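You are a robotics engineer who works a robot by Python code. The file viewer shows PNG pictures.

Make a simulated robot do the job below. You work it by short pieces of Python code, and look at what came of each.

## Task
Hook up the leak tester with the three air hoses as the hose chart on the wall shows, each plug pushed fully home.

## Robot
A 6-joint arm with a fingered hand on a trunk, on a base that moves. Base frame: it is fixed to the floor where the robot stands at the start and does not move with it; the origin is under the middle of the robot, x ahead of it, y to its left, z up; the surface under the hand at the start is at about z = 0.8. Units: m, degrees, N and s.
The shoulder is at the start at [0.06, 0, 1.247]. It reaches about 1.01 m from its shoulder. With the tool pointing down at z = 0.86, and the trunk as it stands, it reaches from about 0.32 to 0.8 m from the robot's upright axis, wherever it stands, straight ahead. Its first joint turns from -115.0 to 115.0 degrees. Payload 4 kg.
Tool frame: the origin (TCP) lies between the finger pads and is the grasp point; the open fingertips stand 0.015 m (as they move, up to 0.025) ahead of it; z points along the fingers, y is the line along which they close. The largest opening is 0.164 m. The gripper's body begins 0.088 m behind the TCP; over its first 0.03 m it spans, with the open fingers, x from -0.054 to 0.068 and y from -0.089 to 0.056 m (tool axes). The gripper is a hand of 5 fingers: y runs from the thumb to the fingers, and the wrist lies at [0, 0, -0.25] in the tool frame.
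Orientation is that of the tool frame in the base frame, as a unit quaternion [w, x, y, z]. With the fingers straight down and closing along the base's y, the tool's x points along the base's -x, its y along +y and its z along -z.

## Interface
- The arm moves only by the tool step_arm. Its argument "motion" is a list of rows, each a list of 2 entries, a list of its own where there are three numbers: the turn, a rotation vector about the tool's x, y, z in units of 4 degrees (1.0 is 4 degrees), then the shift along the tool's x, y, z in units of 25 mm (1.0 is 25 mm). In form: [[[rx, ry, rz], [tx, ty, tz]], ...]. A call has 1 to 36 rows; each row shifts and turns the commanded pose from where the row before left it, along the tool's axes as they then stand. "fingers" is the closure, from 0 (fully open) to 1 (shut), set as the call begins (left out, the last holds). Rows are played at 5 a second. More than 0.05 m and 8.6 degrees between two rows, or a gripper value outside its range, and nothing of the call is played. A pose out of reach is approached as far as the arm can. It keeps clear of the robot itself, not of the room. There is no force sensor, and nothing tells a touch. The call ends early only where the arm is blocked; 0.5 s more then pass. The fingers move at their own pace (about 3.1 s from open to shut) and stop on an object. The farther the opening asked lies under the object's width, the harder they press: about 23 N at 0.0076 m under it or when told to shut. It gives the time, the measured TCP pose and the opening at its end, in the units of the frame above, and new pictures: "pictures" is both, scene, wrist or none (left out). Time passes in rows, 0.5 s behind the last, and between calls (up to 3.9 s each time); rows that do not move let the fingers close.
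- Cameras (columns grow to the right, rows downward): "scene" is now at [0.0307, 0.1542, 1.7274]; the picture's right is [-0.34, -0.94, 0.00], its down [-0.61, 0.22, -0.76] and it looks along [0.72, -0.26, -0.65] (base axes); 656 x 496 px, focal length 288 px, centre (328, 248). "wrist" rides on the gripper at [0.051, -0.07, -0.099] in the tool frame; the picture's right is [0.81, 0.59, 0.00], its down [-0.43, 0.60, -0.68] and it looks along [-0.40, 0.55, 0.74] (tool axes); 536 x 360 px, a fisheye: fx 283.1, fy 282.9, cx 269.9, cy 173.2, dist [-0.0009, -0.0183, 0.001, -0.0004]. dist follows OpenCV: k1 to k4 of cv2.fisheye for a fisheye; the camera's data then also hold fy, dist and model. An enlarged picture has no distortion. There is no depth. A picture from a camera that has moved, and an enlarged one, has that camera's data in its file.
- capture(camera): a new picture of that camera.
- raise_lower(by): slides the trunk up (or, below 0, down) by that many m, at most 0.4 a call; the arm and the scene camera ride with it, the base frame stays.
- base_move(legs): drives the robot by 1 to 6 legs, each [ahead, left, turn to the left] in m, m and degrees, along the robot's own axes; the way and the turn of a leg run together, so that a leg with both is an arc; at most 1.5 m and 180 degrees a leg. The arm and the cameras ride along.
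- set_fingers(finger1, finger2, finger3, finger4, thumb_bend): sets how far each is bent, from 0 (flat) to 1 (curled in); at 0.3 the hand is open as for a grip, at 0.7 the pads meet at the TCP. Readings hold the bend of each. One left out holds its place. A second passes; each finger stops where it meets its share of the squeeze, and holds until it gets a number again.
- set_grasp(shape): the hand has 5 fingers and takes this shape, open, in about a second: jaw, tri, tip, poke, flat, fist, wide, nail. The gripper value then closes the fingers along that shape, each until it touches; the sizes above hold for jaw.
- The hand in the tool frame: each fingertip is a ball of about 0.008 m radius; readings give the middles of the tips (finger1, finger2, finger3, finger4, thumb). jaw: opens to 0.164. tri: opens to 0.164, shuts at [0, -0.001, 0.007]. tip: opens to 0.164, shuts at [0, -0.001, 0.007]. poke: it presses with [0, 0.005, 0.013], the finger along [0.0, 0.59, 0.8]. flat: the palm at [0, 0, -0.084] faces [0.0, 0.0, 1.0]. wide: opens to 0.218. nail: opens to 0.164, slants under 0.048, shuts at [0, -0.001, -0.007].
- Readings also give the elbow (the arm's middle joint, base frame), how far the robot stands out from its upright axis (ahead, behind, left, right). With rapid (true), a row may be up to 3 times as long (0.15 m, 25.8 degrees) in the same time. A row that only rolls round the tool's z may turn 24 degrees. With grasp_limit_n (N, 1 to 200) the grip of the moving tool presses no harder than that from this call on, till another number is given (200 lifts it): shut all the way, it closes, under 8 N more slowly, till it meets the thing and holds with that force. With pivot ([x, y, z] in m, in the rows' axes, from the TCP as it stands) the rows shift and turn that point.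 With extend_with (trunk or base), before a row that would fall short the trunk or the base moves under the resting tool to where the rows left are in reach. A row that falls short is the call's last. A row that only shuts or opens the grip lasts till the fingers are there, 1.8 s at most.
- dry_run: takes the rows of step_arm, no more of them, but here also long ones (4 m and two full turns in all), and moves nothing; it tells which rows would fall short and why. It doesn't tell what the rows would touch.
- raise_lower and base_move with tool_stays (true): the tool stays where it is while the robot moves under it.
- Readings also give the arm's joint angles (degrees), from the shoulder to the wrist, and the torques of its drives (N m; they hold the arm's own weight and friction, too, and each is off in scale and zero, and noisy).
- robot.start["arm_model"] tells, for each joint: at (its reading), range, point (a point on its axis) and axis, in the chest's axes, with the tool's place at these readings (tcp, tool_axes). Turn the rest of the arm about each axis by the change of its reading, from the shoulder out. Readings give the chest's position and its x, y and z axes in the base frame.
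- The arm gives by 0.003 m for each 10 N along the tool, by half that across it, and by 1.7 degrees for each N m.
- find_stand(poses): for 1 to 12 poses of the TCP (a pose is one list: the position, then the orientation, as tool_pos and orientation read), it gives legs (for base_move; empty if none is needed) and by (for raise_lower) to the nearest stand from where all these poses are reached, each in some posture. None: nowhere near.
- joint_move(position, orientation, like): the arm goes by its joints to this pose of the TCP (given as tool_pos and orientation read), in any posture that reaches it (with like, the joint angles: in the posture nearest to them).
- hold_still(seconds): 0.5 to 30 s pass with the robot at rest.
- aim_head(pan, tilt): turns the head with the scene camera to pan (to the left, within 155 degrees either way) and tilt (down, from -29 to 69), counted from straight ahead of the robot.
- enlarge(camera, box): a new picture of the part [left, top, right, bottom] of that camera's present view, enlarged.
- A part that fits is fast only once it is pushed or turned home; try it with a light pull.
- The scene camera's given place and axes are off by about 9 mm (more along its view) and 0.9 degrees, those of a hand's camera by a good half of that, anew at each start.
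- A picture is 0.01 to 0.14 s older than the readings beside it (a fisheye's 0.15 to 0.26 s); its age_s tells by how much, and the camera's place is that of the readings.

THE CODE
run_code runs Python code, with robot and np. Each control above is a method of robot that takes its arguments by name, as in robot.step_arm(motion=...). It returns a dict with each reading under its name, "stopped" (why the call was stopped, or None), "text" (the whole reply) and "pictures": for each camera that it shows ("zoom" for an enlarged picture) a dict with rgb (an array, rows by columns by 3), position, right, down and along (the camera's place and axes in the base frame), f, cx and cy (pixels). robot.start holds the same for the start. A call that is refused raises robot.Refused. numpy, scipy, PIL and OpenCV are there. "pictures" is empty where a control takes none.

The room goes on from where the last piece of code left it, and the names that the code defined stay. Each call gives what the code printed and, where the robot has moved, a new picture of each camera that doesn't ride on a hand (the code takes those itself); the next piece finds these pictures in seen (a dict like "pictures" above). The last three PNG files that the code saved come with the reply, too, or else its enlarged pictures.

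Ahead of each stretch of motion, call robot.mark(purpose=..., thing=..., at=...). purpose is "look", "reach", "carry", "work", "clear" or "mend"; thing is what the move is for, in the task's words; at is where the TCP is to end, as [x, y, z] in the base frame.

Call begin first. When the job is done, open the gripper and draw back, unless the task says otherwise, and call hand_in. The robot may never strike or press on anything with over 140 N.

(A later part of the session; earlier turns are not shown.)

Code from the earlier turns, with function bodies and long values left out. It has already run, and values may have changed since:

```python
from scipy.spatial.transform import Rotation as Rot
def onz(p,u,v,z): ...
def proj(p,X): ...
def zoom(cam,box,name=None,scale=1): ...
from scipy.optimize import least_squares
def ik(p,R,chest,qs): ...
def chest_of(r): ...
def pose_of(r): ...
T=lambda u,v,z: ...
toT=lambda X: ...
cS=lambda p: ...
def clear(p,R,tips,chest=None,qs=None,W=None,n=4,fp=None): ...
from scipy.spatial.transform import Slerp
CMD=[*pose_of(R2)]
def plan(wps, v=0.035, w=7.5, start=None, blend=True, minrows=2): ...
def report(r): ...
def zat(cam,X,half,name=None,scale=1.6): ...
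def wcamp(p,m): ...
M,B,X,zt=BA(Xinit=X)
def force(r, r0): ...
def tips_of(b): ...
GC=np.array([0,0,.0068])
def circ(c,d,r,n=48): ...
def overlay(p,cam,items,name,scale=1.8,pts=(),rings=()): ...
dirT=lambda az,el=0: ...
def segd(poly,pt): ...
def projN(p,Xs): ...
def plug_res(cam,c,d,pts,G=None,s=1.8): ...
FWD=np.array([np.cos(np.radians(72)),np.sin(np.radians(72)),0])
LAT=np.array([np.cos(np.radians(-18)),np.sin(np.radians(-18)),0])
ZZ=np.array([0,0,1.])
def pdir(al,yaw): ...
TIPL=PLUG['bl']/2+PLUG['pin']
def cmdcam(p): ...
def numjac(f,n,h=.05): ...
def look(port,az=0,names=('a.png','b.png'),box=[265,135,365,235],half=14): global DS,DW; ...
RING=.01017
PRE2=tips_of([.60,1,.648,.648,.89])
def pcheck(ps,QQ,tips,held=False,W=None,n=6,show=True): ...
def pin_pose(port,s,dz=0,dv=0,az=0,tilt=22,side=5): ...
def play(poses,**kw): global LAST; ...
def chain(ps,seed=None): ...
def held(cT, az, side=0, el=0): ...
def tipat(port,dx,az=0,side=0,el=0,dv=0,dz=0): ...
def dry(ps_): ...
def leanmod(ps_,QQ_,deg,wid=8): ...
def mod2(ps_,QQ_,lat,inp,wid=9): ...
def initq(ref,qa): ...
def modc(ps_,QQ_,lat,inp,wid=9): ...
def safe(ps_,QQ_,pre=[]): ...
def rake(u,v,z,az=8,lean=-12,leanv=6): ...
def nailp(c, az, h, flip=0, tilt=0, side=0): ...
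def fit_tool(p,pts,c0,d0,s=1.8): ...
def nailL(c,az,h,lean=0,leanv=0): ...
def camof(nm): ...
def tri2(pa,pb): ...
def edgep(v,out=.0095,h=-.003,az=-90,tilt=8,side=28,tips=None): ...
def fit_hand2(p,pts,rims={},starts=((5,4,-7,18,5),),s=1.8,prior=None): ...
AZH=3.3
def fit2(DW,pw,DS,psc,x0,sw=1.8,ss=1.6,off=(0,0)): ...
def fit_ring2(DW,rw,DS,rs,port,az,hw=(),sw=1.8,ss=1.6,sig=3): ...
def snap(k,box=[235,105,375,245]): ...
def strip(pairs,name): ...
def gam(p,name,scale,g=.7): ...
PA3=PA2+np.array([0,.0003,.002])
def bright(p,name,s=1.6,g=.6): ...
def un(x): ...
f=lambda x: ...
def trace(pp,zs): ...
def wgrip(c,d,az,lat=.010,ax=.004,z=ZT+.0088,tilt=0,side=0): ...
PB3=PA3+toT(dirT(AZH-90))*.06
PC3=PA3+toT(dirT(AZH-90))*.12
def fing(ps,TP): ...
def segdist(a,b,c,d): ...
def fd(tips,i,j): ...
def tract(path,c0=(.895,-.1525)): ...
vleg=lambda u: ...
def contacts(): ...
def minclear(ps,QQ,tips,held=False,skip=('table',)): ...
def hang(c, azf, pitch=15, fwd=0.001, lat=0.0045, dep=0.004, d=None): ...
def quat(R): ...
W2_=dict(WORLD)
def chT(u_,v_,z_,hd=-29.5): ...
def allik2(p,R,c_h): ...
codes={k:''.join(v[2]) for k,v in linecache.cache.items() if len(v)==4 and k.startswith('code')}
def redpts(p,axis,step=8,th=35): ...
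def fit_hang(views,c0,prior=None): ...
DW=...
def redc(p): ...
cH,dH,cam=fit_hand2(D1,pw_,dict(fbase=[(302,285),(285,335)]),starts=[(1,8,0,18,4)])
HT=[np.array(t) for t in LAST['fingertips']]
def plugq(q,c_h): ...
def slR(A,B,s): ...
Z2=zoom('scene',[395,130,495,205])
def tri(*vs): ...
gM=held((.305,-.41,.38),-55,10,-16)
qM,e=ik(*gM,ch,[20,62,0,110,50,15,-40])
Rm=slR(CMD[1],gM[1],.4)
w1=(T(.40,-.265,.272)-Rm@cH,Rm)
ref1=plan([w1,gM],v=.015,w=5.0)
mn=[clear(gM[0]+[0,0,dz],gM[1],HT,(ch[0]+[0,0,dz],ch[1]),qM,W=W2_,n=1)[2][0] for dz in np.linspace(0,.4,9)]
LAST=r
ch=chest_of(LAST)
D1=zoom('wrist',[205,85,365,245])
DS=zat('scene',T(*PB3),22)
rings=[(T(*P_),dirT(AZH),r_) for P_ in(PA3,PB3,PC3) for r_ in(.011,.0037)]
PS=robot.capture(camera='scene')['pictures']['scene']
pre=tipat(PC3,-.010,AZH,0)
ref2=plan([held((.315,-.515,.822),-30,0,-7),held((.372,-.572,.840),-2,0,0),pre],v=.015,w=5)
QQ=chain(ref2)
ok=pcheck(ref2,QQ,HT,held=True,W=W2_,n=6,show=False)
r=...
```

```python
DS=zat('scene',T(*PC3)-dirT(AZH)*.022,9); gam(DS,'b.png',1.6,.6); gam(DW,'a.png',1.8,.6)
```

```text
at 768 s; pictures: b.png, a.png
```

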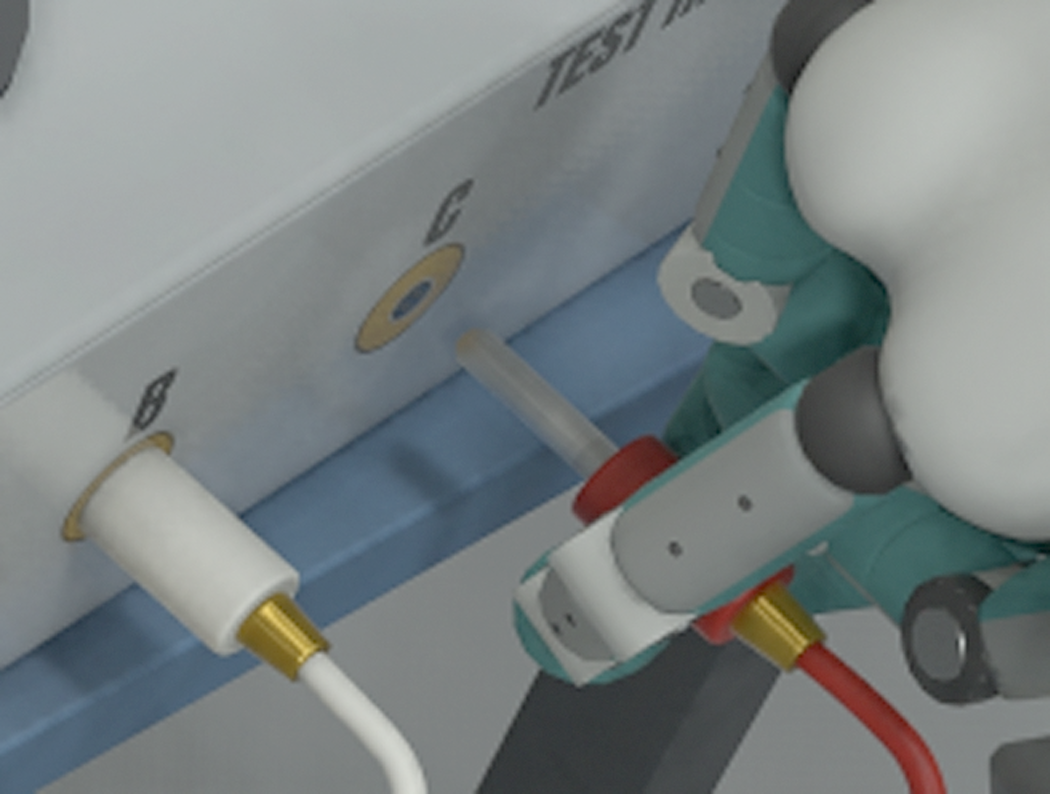

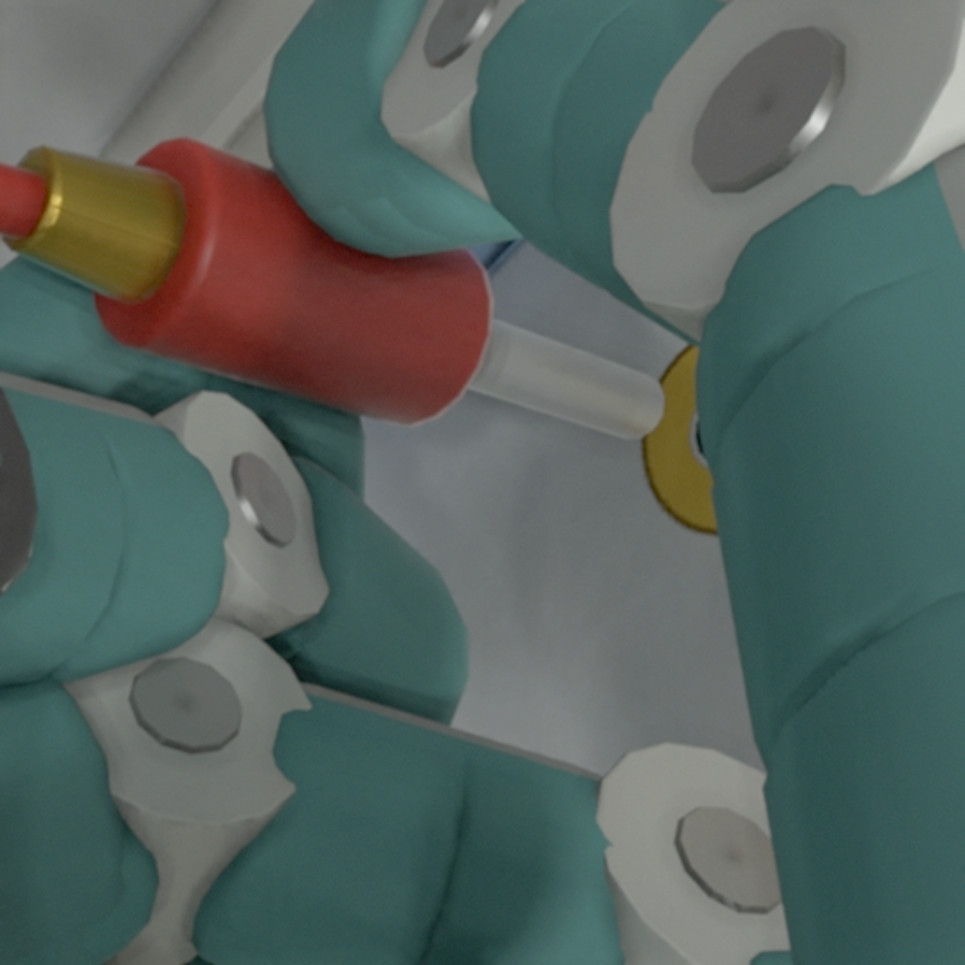

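```python
pw_=dict(bar=[(183,139),(158,145),(138,164),(230,155),(270,170),(470,251),(487,275),(493,312),(478,365),(450,405),(410,423),(365,414),(290,393),(200,367),(125,344),(100,320)],pin=[(510,325),(580,349),(645,373),(663,402),(652,431),(628,438),(560,418),(485,395)],fer=[(45,148),(95,158),(140,167),(6,240),(50,268),(92,291)])
ps_=dict(bar=[(573,503),(590,474),(620,447),(650,436),(670,451),(584,522),(697,628),(717,643),(793,573)],pin=[(456,350),(462,335),(478,331),(520,362),(570,404),(610,438),(475,378),(525,422),(570,463)],fer=[(788,668),(760,650),(735,630),(823,636),(803,610),(785,588)])
ringw=[(697,345),(676,360),(662,380),(643,445),(648,478),(668,509),(692,526),(716,533)]
rings_=[(462,247),(445,244),(410,266),(378,300),(357,340),(364,353),(395,341),(430,311),(457,275)]
cw=cmdcam(DW); cs=cS(DS)
def un(x): return GC+(x[0]*FWD+x[1]*LAT+x[2]*ZZ)/1000,pdir(x[3],x[4])
def f(x):
    c,d=un(x); c,d=CMD[0]+CMD[1]@c,CMD[1]@d
    cs2=dict(cs); cs2['cx']=cs['cx']+x[5]; cs2['cy']=cs['cy']+x[6]
    P_=T(*(PC3+x[7:10]/1000)); r_=[]
    for cam,pp,s in((cw,ringw,1.8),(cs2,rings_,1.6)):
        poly=projN(cam,circ(P_,dirT(AZH),x[10]/1000,64)); r_+=[segd(poly,(np.array(pt)+.5)/s-.5) for pt in pp]
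    r_+=list((proj(cs2,P_)-((np.array([411.5,299.5])+.5)/1.6-.5)))
    return np.r_[plug_res(cw,c,d,pw_,s=1.8),plug_res(cs2,c,d,ps_,s=1.6),r_,x[5]/6,x[6]/6]
sol=least_squares(f,np.array([.4,9.8,-.7,18.6,1.6,0,0,0,0,0,10.]),loss='soft_l1',jac=numjac(f,11,.2)); J=sol.jac
print(sol.x.round(1),np.sqrt(np.diag(np.linalg.inv(J.T@J))).round(1),np.abs(sol.fun).max())
cH,dH=un(sol.x); PC4=PC3+sol.x[7:10]/1000
print('tip-port',(toT(CMD[0]+CMD[1]@(cH+dH*TIPL))-PC4).round(4),toT(CMD[1]@dH).round(3),toT(dirT(AZH)).round(3))
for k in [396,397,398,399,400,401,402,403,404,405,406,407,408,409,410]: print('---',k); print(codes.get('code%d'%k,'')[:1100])
```

```text
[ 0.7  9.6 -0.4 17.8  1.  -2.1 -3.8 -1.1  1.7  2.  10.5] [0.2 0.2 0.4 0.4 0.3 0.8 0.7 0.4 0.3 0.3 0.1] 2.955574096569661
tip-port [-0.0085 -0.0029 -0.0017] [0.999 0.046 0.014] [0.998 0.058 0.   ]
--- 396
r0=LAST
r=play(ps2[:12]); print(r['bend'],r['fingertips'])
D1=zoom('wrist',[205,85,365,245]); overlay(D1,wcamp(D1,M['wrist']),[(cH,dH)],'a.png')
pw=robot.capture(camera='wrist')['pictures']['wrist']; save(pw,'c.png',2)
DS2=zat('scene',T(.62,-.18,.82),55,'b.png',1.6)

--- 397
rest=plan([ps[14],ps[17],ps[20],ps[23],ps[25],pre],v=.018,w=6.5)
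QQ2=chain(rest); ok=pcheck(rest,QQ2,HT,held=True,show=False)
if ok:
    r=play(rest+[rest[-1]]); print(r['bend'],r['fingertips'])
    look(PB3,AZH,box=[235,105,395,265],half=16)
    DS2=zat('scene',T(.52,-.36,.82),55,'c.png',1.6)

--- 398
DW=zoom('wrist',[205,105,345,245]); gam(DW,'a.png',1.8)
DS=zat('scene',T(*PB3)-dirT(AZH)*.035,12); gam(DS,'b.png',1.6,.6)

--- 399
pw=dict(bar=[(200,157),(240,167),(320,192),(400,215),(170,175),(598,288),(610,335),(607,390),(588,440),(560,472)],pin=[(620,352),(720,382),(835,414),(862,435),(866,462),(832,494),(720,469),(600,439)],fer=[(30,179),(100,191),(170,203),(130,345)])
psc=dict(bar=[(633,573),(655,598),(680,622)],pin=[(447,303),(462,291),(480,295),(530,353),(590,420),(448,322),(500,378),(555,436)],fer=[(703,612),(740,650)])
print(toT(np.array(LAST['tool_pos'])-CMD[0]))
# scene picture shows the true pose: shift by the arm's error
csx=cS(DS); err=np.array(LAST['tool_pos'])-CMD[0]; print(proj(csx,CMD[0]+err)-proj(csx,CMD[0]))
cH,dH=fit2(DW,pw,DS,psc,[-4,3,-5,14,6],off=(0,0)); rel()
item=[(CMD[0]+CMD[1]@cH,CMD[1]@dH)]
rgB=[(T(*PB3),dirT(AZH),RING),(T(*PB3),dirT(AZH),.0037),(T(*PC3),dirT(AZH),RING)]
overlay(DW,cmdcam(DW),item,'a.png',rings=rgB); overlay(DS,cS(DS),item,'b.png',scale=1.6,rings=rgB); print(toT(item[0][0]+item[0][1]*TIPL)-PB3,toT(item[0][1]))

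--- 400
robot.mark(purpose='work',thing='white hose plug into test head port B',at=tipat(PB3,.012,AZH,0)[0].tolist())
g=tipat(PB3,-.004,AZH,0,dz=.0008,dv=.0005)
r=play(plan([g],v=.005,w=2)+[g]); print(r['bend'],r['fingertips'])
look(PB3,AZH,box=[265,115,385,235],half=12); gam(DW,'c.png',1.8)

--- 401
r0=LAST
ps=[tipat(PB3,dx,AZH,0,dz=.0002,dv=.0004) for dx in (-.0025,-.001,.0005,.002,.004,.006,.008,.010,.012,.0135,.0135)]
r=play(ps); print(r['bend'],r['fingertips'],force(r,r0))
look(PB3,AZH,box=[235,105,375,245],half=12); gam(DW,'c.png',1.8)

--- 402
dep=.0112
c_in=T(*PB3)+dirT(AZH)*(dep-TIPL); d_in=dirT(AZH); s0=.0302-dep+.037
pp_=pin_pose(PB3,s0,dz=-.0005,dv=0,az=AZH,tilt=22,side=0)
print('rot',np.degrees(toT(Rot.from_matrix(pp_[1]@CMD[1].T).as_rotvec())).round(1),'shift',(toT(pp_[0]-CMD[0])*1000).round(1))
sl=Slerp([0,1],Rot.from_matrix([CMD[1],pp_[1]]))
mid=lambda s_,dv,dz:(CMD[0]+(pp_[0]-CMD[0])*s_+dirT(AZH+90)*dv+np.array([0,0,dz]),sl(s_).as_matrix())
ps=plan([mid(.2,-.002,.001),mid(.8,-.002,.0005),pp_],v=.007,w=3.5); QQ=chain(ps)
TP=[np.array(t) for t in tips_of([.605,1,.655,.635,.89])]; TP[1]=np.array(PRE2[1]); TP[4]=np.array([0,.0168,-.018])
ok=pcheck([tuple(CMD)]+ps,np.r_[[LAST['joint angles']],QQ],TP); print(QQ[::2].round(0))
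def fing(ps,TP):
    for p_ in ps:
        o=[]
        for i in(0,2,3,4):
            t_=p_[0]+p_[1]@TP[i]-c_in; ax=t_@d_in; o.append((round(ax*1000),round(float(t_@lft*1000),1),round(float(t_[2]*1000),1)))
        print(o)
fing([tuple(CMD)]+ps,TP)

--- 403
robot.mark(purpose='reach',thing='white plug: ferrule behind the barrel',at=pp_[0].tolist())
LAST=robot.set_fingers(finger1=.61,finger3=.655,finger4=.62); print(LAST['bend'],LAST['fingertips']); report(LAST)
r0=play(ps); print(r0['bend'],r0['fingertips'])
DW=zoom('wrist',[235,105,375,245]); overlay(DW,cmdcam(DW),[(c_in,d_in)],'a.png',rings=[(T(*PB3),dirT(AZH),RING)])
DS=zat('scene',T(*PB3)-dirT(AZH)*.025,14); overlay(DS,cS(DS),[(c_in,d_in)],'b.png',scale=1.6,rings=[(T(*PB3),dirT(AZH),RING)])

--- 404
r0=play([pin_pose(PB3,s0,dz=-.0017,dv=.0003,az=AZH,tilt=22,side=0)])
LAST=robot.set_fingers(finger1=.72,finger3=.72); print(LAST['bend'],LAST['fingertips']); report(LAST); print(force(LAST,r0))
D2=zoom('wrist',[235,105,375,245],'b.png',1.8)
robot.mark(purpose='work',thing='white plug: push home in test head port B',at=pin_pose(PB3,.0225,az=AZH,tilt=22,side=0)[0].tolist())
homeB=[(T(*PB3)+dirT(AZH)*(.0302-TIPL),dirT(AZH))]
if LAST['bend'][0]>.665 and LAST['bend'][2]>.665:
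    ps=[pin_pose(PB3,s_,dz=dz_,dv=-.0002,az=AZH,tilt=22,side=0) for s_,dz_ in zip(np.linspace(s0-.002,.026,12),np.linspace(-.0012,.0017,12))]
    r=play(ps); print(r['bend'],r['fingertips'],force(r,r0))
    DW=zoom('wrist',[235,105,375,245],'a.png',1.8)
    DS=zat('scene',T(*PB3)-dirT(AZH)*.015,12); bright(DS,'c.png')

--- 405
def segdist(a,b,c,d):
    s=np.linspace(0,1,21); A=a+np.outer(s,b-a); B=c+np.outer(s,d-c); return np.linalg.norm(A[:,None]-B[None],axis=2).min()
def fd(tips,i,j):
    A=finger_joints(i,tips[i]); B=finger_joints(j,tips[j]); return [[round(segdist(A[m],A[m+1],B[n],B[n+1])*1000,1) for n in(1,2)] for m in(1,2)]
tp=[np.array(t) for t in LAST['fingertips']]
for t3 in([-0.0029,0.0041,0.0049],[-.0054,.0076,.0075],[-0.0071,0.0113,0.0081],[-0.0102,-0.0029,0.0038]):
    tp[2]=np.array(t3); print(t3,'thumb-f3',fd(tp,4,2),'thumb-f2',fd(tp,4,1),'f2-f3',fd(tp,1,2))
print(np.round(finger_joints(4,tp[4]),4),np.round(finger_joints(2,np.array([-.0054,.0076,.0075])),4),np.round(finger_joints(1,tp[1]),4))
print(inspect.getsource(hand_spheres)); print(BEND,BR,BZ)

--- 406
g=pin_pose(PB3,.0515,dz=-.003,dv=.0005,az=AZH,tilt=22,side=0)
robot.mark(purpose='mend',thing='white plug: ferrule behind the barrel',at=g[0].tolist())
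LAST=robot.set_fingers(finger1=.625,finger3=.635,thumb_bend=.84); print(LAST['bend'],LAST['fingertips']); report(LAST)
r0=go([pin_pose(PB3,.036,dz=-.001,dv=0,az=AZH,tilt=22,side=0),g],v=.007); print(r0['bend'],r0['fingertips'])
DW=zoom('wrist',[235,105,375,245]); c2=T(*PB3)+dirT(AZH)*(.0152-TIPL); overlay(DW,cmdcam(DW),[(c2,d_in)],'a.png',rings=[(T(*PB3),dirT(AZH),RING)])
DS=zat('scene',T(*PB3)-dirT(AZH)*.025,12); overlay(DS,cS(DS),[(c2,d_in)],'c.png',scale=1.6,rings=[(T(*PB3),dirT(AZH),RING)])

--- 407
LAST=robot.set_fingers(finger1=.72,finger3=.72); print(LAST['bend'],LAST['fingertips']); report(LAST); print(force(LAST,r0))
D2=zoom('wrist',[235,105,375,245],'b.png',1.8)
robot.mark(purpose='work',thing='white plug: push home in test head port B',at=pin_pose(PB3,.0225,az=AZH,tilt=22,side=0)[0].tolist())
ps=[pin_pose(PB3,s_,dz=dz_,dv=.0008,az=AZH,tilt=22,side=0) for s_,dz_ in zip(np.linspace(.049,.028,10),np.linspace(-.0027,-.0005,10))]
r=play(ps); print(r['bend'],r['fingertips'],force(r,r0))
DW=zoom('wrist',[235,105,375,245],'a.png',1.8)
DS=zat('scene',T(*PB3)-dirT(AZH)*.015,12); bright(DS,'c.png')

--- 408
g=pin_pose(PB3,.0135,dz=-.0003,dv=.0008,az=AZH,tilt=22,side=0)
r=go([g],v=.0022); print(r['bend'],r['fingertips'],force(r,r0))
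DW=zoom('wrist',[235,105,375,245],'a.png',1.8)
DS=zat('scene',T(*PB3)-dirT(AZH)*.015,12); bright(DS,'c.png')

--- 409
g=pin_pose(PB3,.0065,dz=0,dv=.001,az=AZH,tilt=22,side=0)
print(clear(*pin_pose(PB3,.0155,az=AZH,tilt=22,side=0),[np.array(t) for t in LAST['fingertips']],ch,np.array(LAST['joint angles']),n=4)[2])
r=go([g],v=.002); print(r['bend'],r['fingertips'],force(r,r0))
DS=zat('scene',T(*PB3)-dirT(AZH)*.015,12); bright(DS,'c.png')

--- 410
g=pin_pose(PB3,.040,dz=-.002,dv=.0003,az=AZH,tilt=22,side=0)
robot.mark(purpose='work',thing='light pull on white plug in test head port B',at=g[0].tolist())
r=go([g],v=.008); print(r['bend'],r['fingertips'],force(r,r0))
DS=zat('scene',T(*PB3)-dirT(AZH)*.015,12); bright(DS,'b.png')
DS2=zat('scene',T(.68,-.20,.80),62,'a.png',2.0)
at 768 s; pictures: none, as the robot has not moved
```

```python
PC4=PC3+np.array([-.001,.0015,.0018])
robot.mark(purpose='work',thing='red hose plug into test head port C',at=tipat(PC4,.012,AZH,0)[0].tolist())
g=tipat(PC4,-.0025,AZH,0)
r=play(plan([g],v=.004,w=2)+[g]); print(r['bend'],r['fingertips'])
DW=zoom('wrist',[265,115,385,235]); gam(DW,'a.png',1.8,.6)
DS=zat('scene',T(*PC3)-dirT(AZH)*.015,9); gam(DS,'b.png',1.6,.6)
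```

```text
t 768.4 stop None T [ 0.4416 -0.576   0.8458] err(mm,T) [-1.3 -0.6 -0.5] rot [-0.1  0.2 -0. ] w 0.026 q [19.5, 57.7, 0.0, 84.7, 29.8, 32.1, -66.4] tau [1.26, -27.12, 2.03, -8.31, 0.32, 0.16, -0.25]
[0.63, 1.0, 0.7, 0.7, 0.87] [[0.0209, -0.0068, 0.0085], [-0.0135, -0.0171, -0.0492], [-0.003, 0.0088, 0.0053], [-0.0067, -0.0036, 0.0044], [-0.0001, 0.0164, -0.0174]]
at 768 s; pictures: scene, a.png, b.png
```

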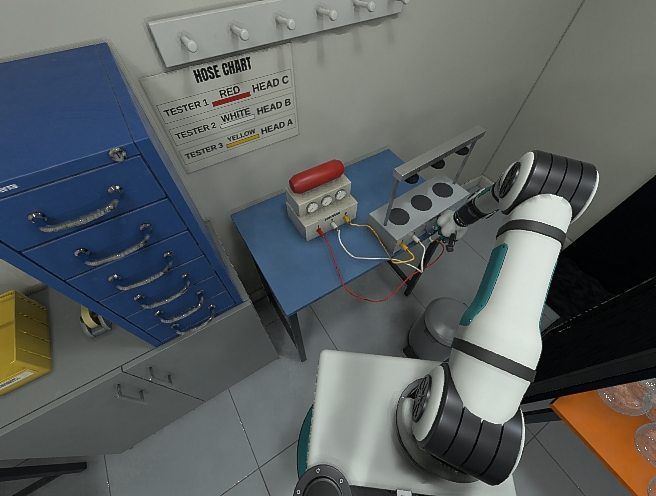

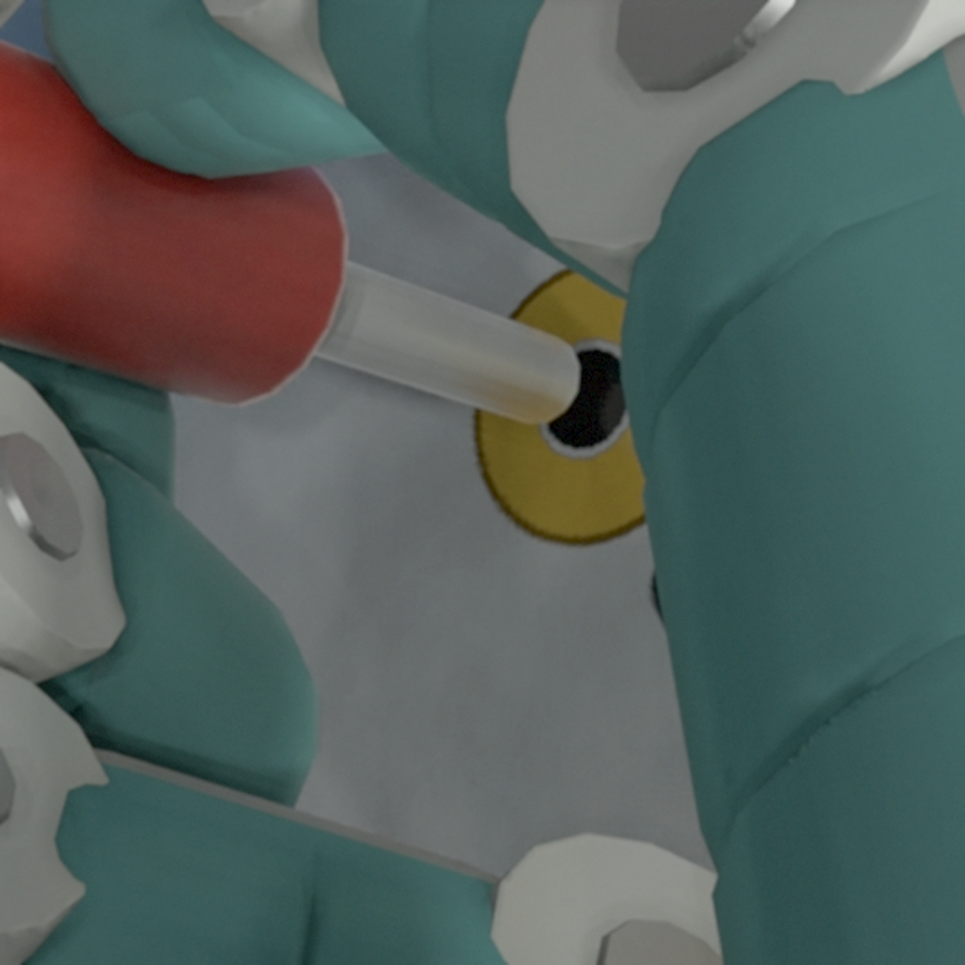

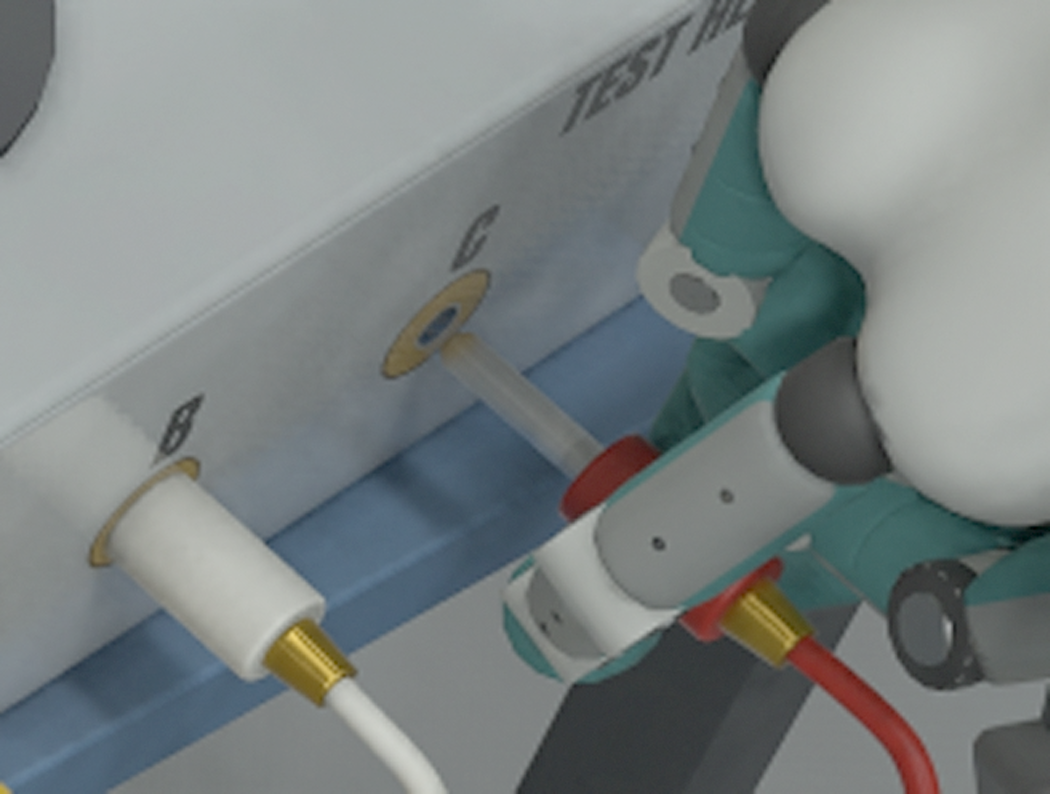

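```python
r0=LAST
print(clear(*tipat(PC4,.019,AZH,0),HT,ch,np.array(LAST['joint angles']),n=5)[2])
ps=[tipat(PC4,dx,AZH,0,dz=0,dv=.0002) for dx in (-.001,.0005,.002,.004,.006,.008,.010,.012,.0135,.0135)]
r=play(ps); print(r['bend'],r['fingertips'],force(r,r0))
DW=zoom('wrist',[225,95,365,235]); overlay(DW,wcamp(DW,M['wrist']),[(cH,dH)],'a.png')
DS=zat('scene',T(*PC3)-dirT(AZH)*.015,9); gam(DS,'b.png',1.6,.6)
```

```text
[('f2/head', 8), ('f3/head', 10), ('f5/head', 13), ('f1/plugB', 19), ('f1/head', 19)]
t 770.6 stop None T [ 0.458  -0.5736  0.8449] err(mm,T) [-0.9  0.6 -1.4] rot [0.  0.2 0.1] w 0.0267 q [18.2, 58.7, 0.0, 82.6, 28.8, 32.7, -64.0] tau [-0.73, -27.83, 2.04, -8.84, 0.82, 0.04, -0.29]
[0.63, 1.0, 0.71, 0.7, 0.88] [[0.0213, -0.0079, 0.0078], [-0.0135, -0.0171, -0.0492], [-0.0036, 0.0075, 0.0046], [-0.0066, -0.0048, 0.0054], [-0.0001, 0.0164, -0.0174]] [ 3.7  0.3 -0.3]
at 771 s; pictures: scene, a.png, b.png
```

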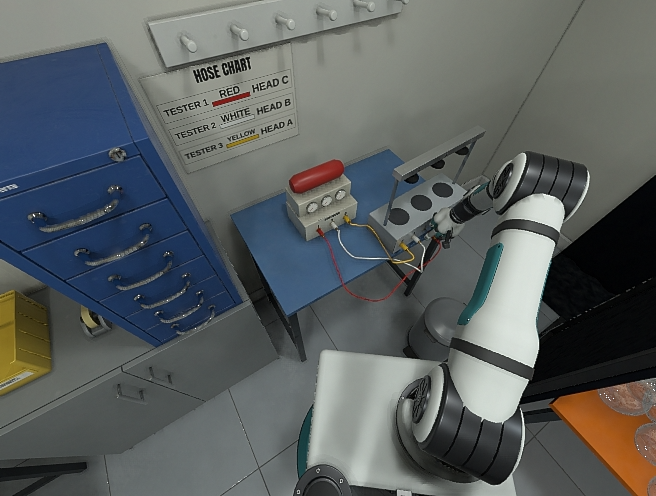

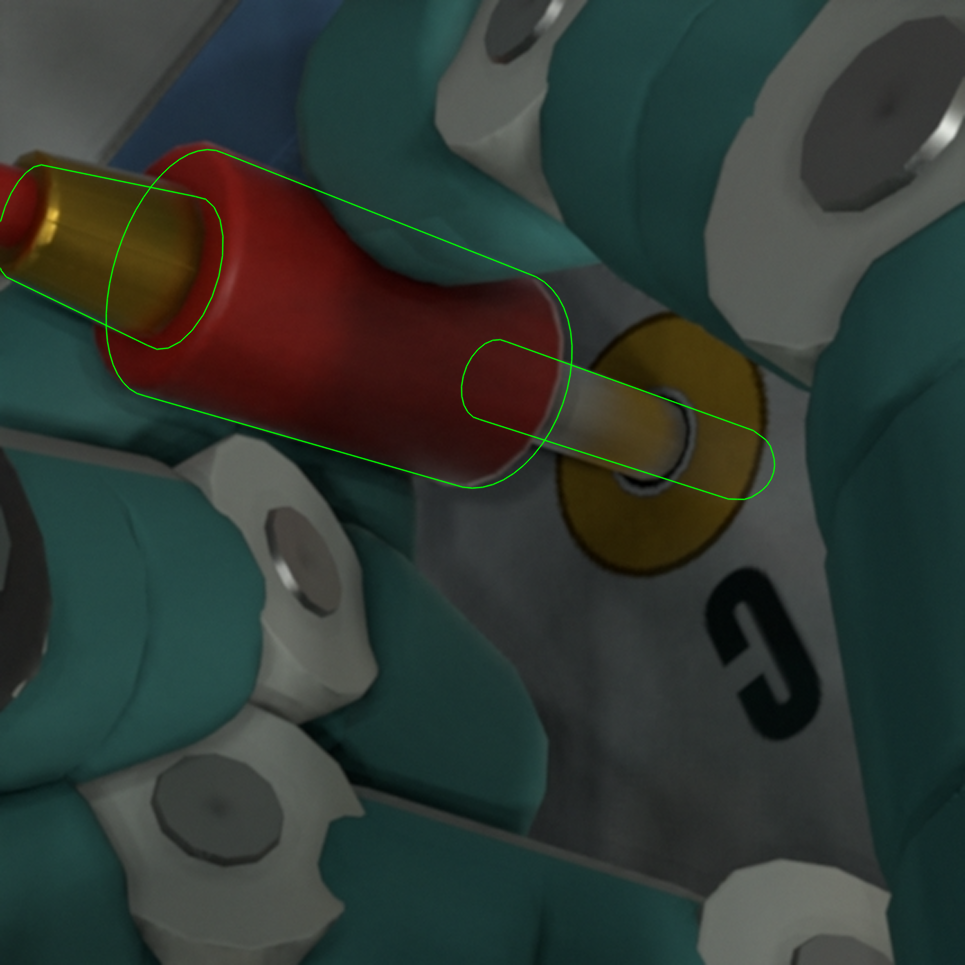

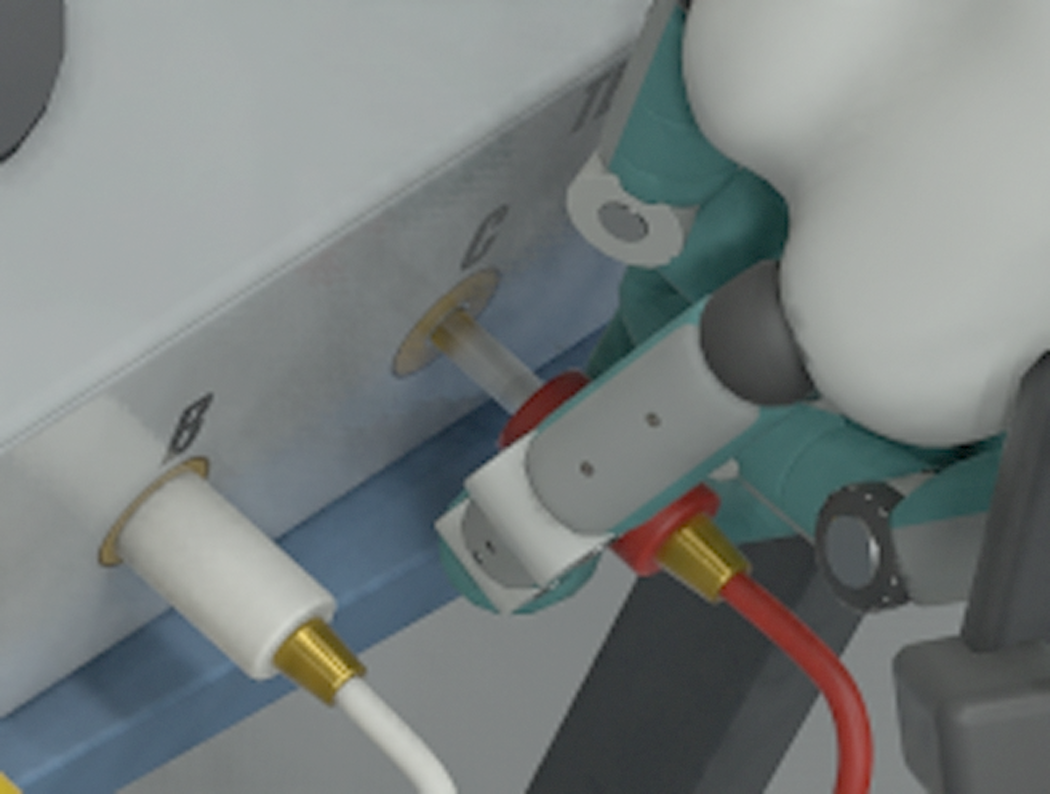

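```python
ps=[tipat(PC4,dx,AZH,0,dz=0,dv=.0002) for dx in (.015,.017,.019,.021,.021)]
r=play(ps); print(r['bend'],r['fingertips'],force(r,r0))
DW=zoom('wrist',[225,95,365,235]); overlay(DW,wcamp(DW,M['wrist']),[(cH,dH)],'a.png')
DS=zat('scene',T(*PC3)-dirT(AZH)*.015,9)
overlay(DS,cS(DS),[(T(*PC3)+dirT(AZH)*(.018-TIPL),dirT(AZH))],'b.png',scale=1.6,rings=[(T(*PC3),dirT(AZH),.0105)])
for k in [411,412]: print(codes['code%d'%k][:1200])
```

```text
t 772.1 stop None T [ 0.4672 -0.5715  0.8445] err(mm,T) [ 0.8  2.3 -1.8] rot [0.  0.2 0.1] w 0.0225 q [17.4, 59.2, 0.0, 81.6, 28.4, 33.0, -62.9] tau [2.27, -27.54, 2.02, -9.69, 0.27, -0.5, -0.22]
[0.65, 1.0, 0.68, 0.67, 0.88] [[0.0181, -0.0051, 0.0066], [-0.0135, -0.0171, -0.0492], [-0.0071, 0.0097, 0.0072], [-0.0121, -0.0042, 0.0091], [0.0001, 0.0177, -0.0193]] [ 0.4 -2.8 -0.5]
for k,o in WORLD.items(): print(k,[np.round(a,3).tolist() if not isinstance(a,str) else a for a in o])
for n in ['nailp','nailL','rake','eye2']:
    print(inspect.getsource(globals()[n]))
print(np.round(NL,4))
ks=[int(k[4:]) for k in codes if 'nailp' in codes[k] or 'rake(' in codes[k]]; print(sorted(ks))
DS3=zat('scene',T(.72,.05,.85),95,'a.png',2.0)

for k,o in WORLD.items(): print(k,o)
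for n in ['nailp','nailL','rake','eye2']:
    print(inspect.getsource(globals()[n]))
print(np.round(NL,4))
ks=[int(k[4:]) for k in codes if 'nailp' in codes[k] or 'rake(' in codes[k]]; print(sorted(ks))
DS3=zat('scene',T(.72,.05,.85),95,'a.png',2.0)
at 772 s; pictures: scene, a.png, b.png
```

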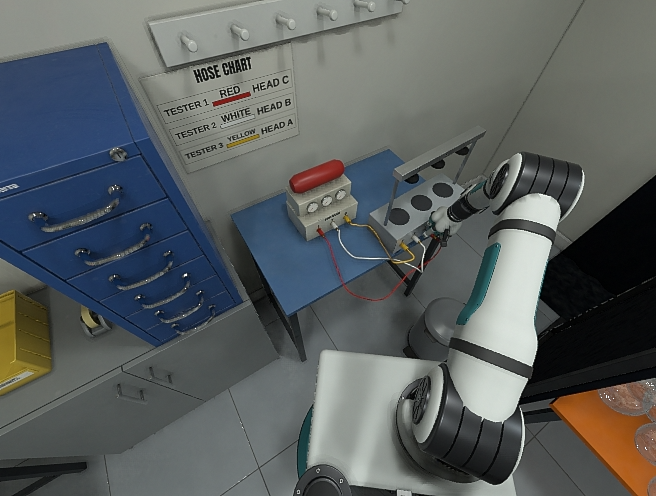

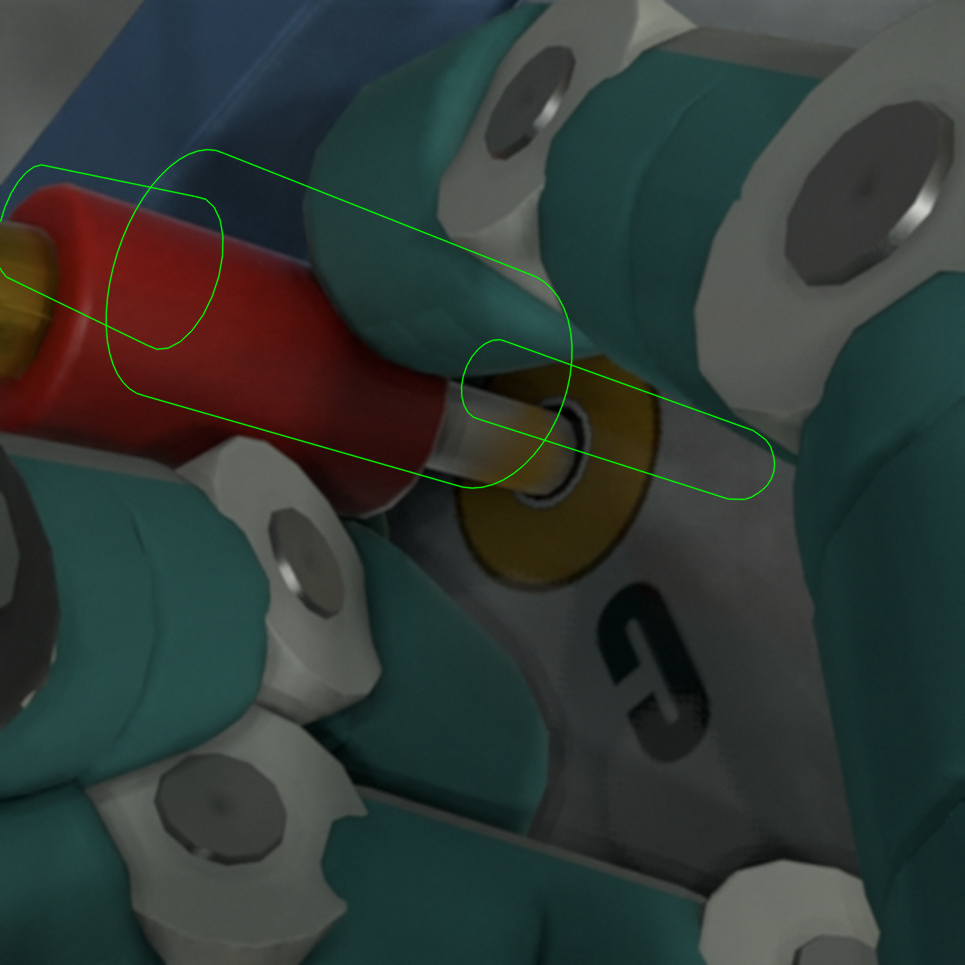

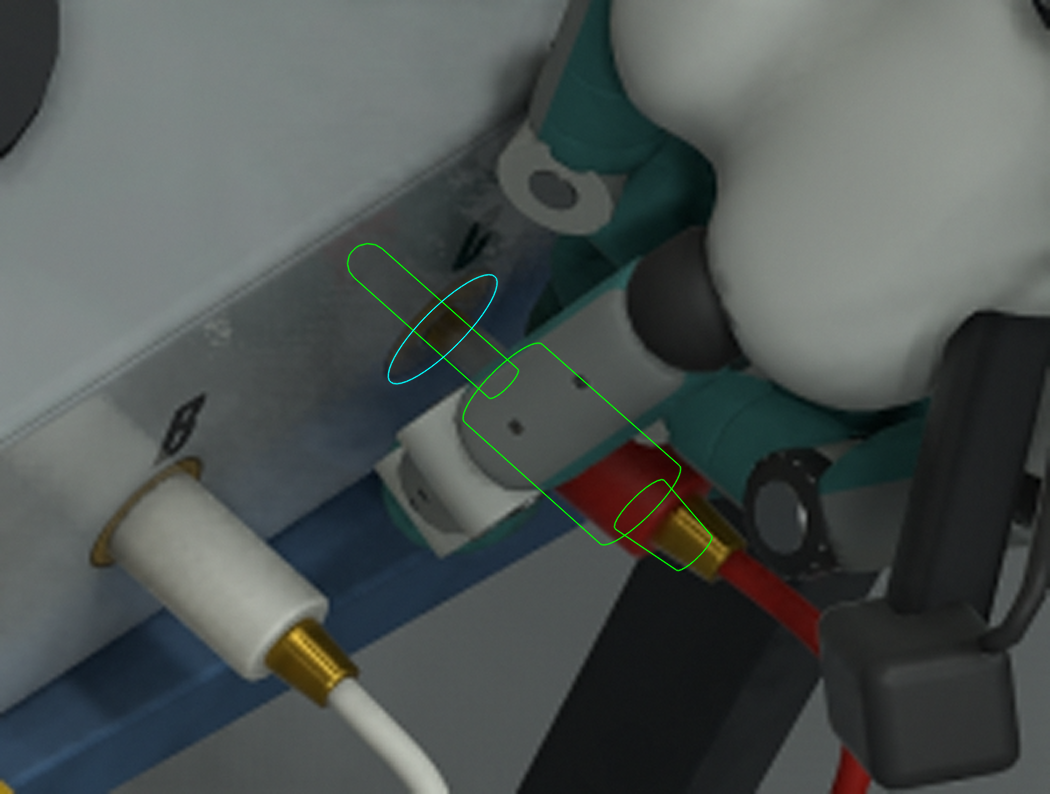

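```python
dep=.0133
c_in=T(*PC4)+dirT(AZH)*(dep-TIPL); d_in=dirT(AZH); lft=dirT(AZH+90); s0=.0302-dep+.0365
pp_=pin_pose(PC4,s0,dz=-.003,dv=.0003,az=AZH,tilt=22,side=0)
print('rot',np.degrees(toT(Rot.from_matrix(pp_[1]@CMD[1].T).as_rotvec())).round(1),'shift',(toT(pp_[0]-CMD[0])*1000).round(1))
sl=Slerp([0,1],Rot.from_matrix([CMD[1],pp_[1]]))
mid=lambda s_,dv,dz:(CMD[0]+(pp_[0]-CMD[0])*s_+dirT(AZH+90)*dv+np.array([0,0,dz]),sl(s_).as_matrix())
ps=plan([mid(.25,0.0,.001),mid(.75,-.0005,.001),pp_],v=.007,w=3.5); QQ=chain(ps)
TP=[np.array(t) for t in tips_of([.605,1,.635,.62,.85])]; TP[1]=np.array(PRE2[1]); TP[4]=np.array([0,.014,-.016])
ok=pcheck([tuple(CMD)]+ps,np.r_[[LAST['joint angles']],QQ],TP,W=W2_); print(QQ[::2].round(0))
fing([tuple(CMD)]+ps,TP)
```

```text
rot [  6.   -3.8 -16. ] shift [-34.8   7.7  -4.1]
9 rows [('f3/head', (1, 0)), ('f1/plugB', (10, 5)), ('f1/wh2', (10, 8)), ('f3/discB', (33, 0)), ('f1/table', (34, 1)), ('f1/plugA', (61, 8))]
qmin [ 17.  57.   0.  81.  28.  30. -63.] qmax [ 21.  59.   0.  89.  41.  33. -62.]
[[0.466, -0.574, 0.846], [0.455, -0.571, 0.846], [0.437, -0.568, 0.844]]
every row is in reach
[[ 18.  59.   0.  81.  29.  33. -63.]
 [ 19.  59.   0.  84.  33.  32. -62.]
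 [ 20.  58.   0.  86.  37.  31. -62.]
 [ 21.  57.   0.  88.  41.  30. -62.]]
[(7, 19.0, -0.2), (19, -27.4, 3.5), (-8, -29.5, -5.0), (13, -14.0, 25.1)]
[(6, 19.5, -0.0), (17, -27.1, 3.5), (-9, -28.8, -5.1), (11, -13.6, 25.1)]
[(3, 20.6, 0.3), (12, -26.3, 3.4), (-14, -27.1, -5.5), (6, -13.0, 25.1)]
[(-1, 22.0, 0.5), (6, -25.4, 2.8), (-21, -24.7, -6.3), (0, -12.1, 24.8)]
[(-6, 23.3, 0.4), (-1, -24.4, 2.0), (-27, -22.4, -7.5), (-6, -11.3, 24.1)]
[(-10, 24.5, 0.3), (-8, -23.4, 1.1), (-34, -20.0, -8.7), (-13, -10.4, 23.3)]
[(-14, 25.8, -0.2), (-14, -22.2, -0.1), (-40, -17.4, -10.1), (-19, -9.3, 22.3)]
[(-17, 26.9, -0.7), (-19, -21.1, -1.2), (-44, -15.3, -11.4), (-23, -8.4, 21.3)]
[(-19, 27.3, -0.9), (-21, -20.6, -1.7), (-46, -14.5, -11.9), (-25, -7.9, 20.9)]
at 772 s; pictures: scene
```

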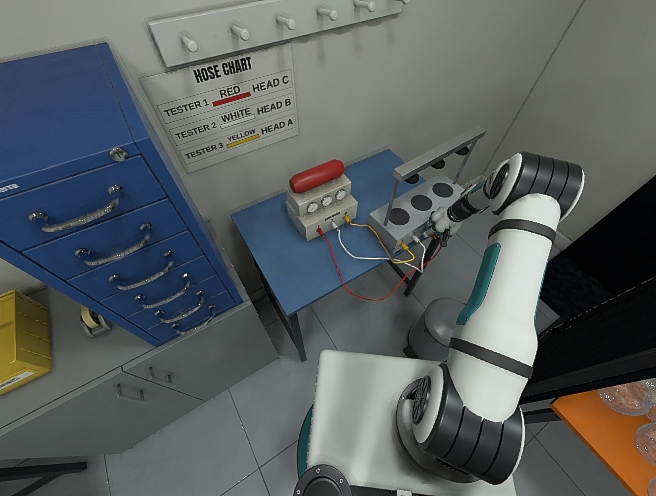

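```python
robot.mark(purpose='reach',thing='red plug: ferrule behind the barrel',at=pp_[0].tolist())
LAST=robot.set_fingers(finger1=.61,finger3=.646,finger4=.62,thumb_bend=.84); print(LAST['bend'],LAST['fingertips']); report(LAST)
r0=play(ps); print(r0['bend'],r0['fingertips'])
DW=zoom('wrist',[235,105,375,245]); overlay(DW,cmdcam(DW),[(c_in,d_in)],'a.png',rings=[(T(*PC4),dirT(AZH),RING)])
DS=zat('scene',T(*PC3)-dirT(AZH)*.025,14); overlay(DS,cS(DS),[(c_in,d_in)],'b.png',scale=1.6,rings=[(T(*PC4),dirT(AZH),RING)])
```

```text
[0.61, 1.0, 0.64, 0.62, 0.86] [[0.0247, -0.0071, 0.0065], [-0.0131, -0.0169, -0.0482], [-0.0121, 0.0164, 0.0059], [-0.0231, -0.008, 0.0062], [-0.0004, 0.0141, -0.0123]]
t 773.3 stop None T [ 0.4676 -0.5734  0.8453] err(mm,T) [ 1.3  0.4 -1. ] rot [0.  0.2 0.2] w 0.0236 q [17.5, 59.1, 0.0, 81.6, 28.4, 32.9, -62.9] tau [1.11, -26.98, 2.03, -8.33, 0.39, 0.1, -0.26]
t 775.3 stop None T [ 0.4315 -0.5654  0.8416] err(mm,T) [-0.1  0.7 -0.7] rot [-0.3  0.2 -0.1] w 0.0235 q [21.4, 56.5, 0.0, 89.5, 41.2, 29.8, -61.9] tau [1.29, -26.52, 2.08, -8.21, 0.32, 0.3, -0.21]
[0.61, 1.0, 0.64, 0.62, 0.86] [[0.0247, -0.0071, 0.0065], [-0.0131, -0.0169, -0.0482], [-0.0121, 0.0164, 0.0059], [-0.0231, -0.008, 0.0062], [0.0, 0.0141, -0.0117]]
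at 775 s; pictures: scene, a.png, b.png
```

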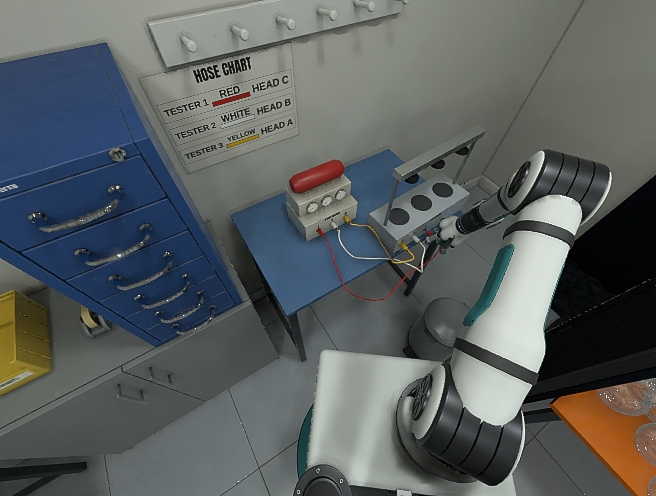

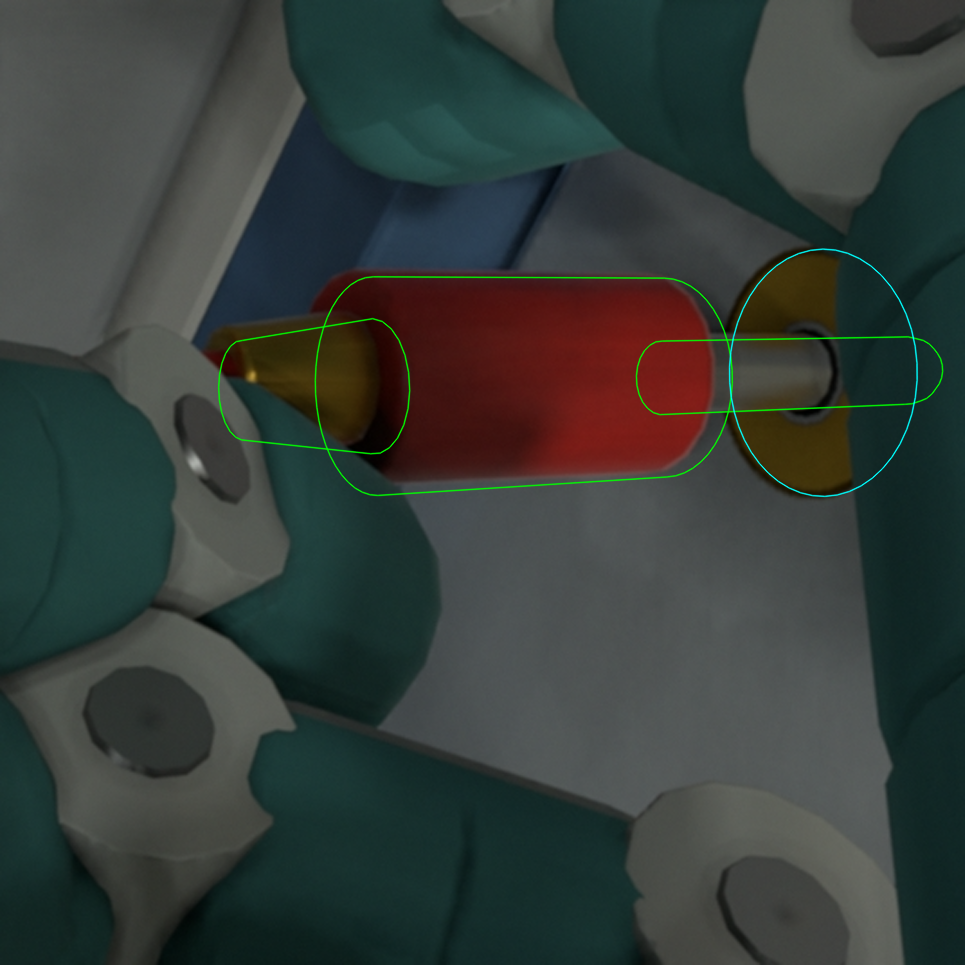

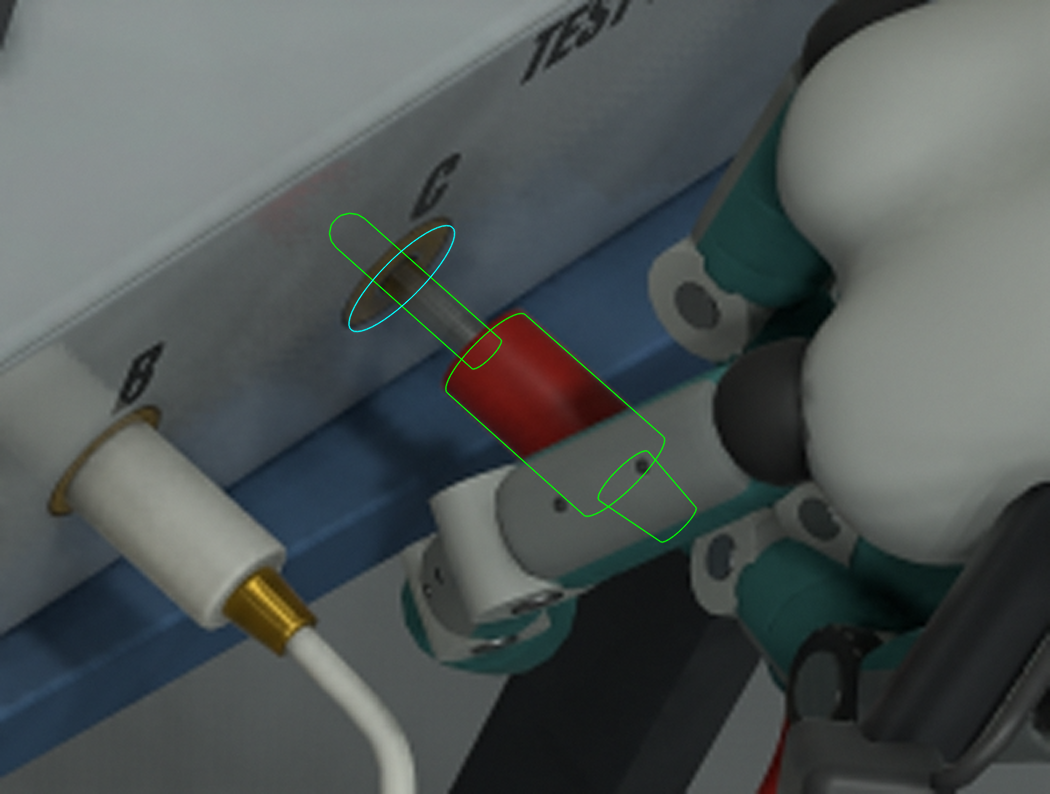

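```python
LAST=robot.set_fingers(finger1=.72,finger3=.72); print(LAST['bend'],LAST['fingertips']); report(LAST); print(force(LAST,r0))
D2=zoom('wrist',[235,105,375,245],'b.png',1.8)
if LAST['bend'][0]>.665 and LAST['bend'][2]>.665:
    robot.mark(purpose='work',thing='red plug: push home in test head port C',at=pin_pose(PC4,.0225,az=AZH,tilt=22,side=0)[0].tolist())
    ps=[pin_pose(PC4,s_,dz=dz_,dv=.0005,az=AZH,tilt=22,side=0) for s_,dz_ in zip(np.linspace(s0-.0025,.028,11),np.linspace(-.003,-.001,11))]
    r=play(ps); print(r['bend'],r['fingertips'],force(r,r0))
    DW=zoom('wrist',[235,105,375,245],'a.png',1.8)
    DS=zat('scene',T(*PC3)-dirT(AZH)*.015,12); bright(DS,'c.png')
```

```text
[0.69, 1.0, 0.69, 0.62, 0.86] [[0.0102, -0.004, 0.0066], [-0.0131, -0.0169, -0.0482], [-0.0056, 0.0073, 0.0077], [-0.0231, -0.008, 0.0062], [-0.0001, 0.0155, -0.0143]]
t 776.6 stop None T [ 0.4329 -0.5657  0.8428] err(mm,T) [1.3 0.4 0.5] rot [-0.3  0.2 -0.1] w 0.0142 q [21.4, 56.5, 0.0, 89.4, 41.2, 29.8, -61.8] tau [0.86, -24.83, 2.03, -6.45, 0.24, 0.55, -0.25]
[-0.2  1.3 -2.4]
t 779.3 stop None T [ 0.4501 -0.5645  0.8416] err(mm,T) [-6.8 -0.1 -2.7] rot [-0.1  0.4 -0.3] w 0.0144 q [19.4, 57.7, 0.0, 86.9, 39.3, 30.2, -57.9] tau [-5.67, -31.19, 2.05, -12.23, 2.03, 0.86, -0.22]
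[0.72, 1.0, 0.7, 0.62, 0.84] [[0.0034, -0.006, 0.0039], [-0.0131, -0.0169, -0.0482], [-0.0097, 0.0021, 0.0065], [-0.0231, -0.008, 0.0062], [0.0002, 0.0146, -0.0152]] [12.6  2.1  4.3]
at 779 s; pictures: scene, b.png, a.png, c.png
```

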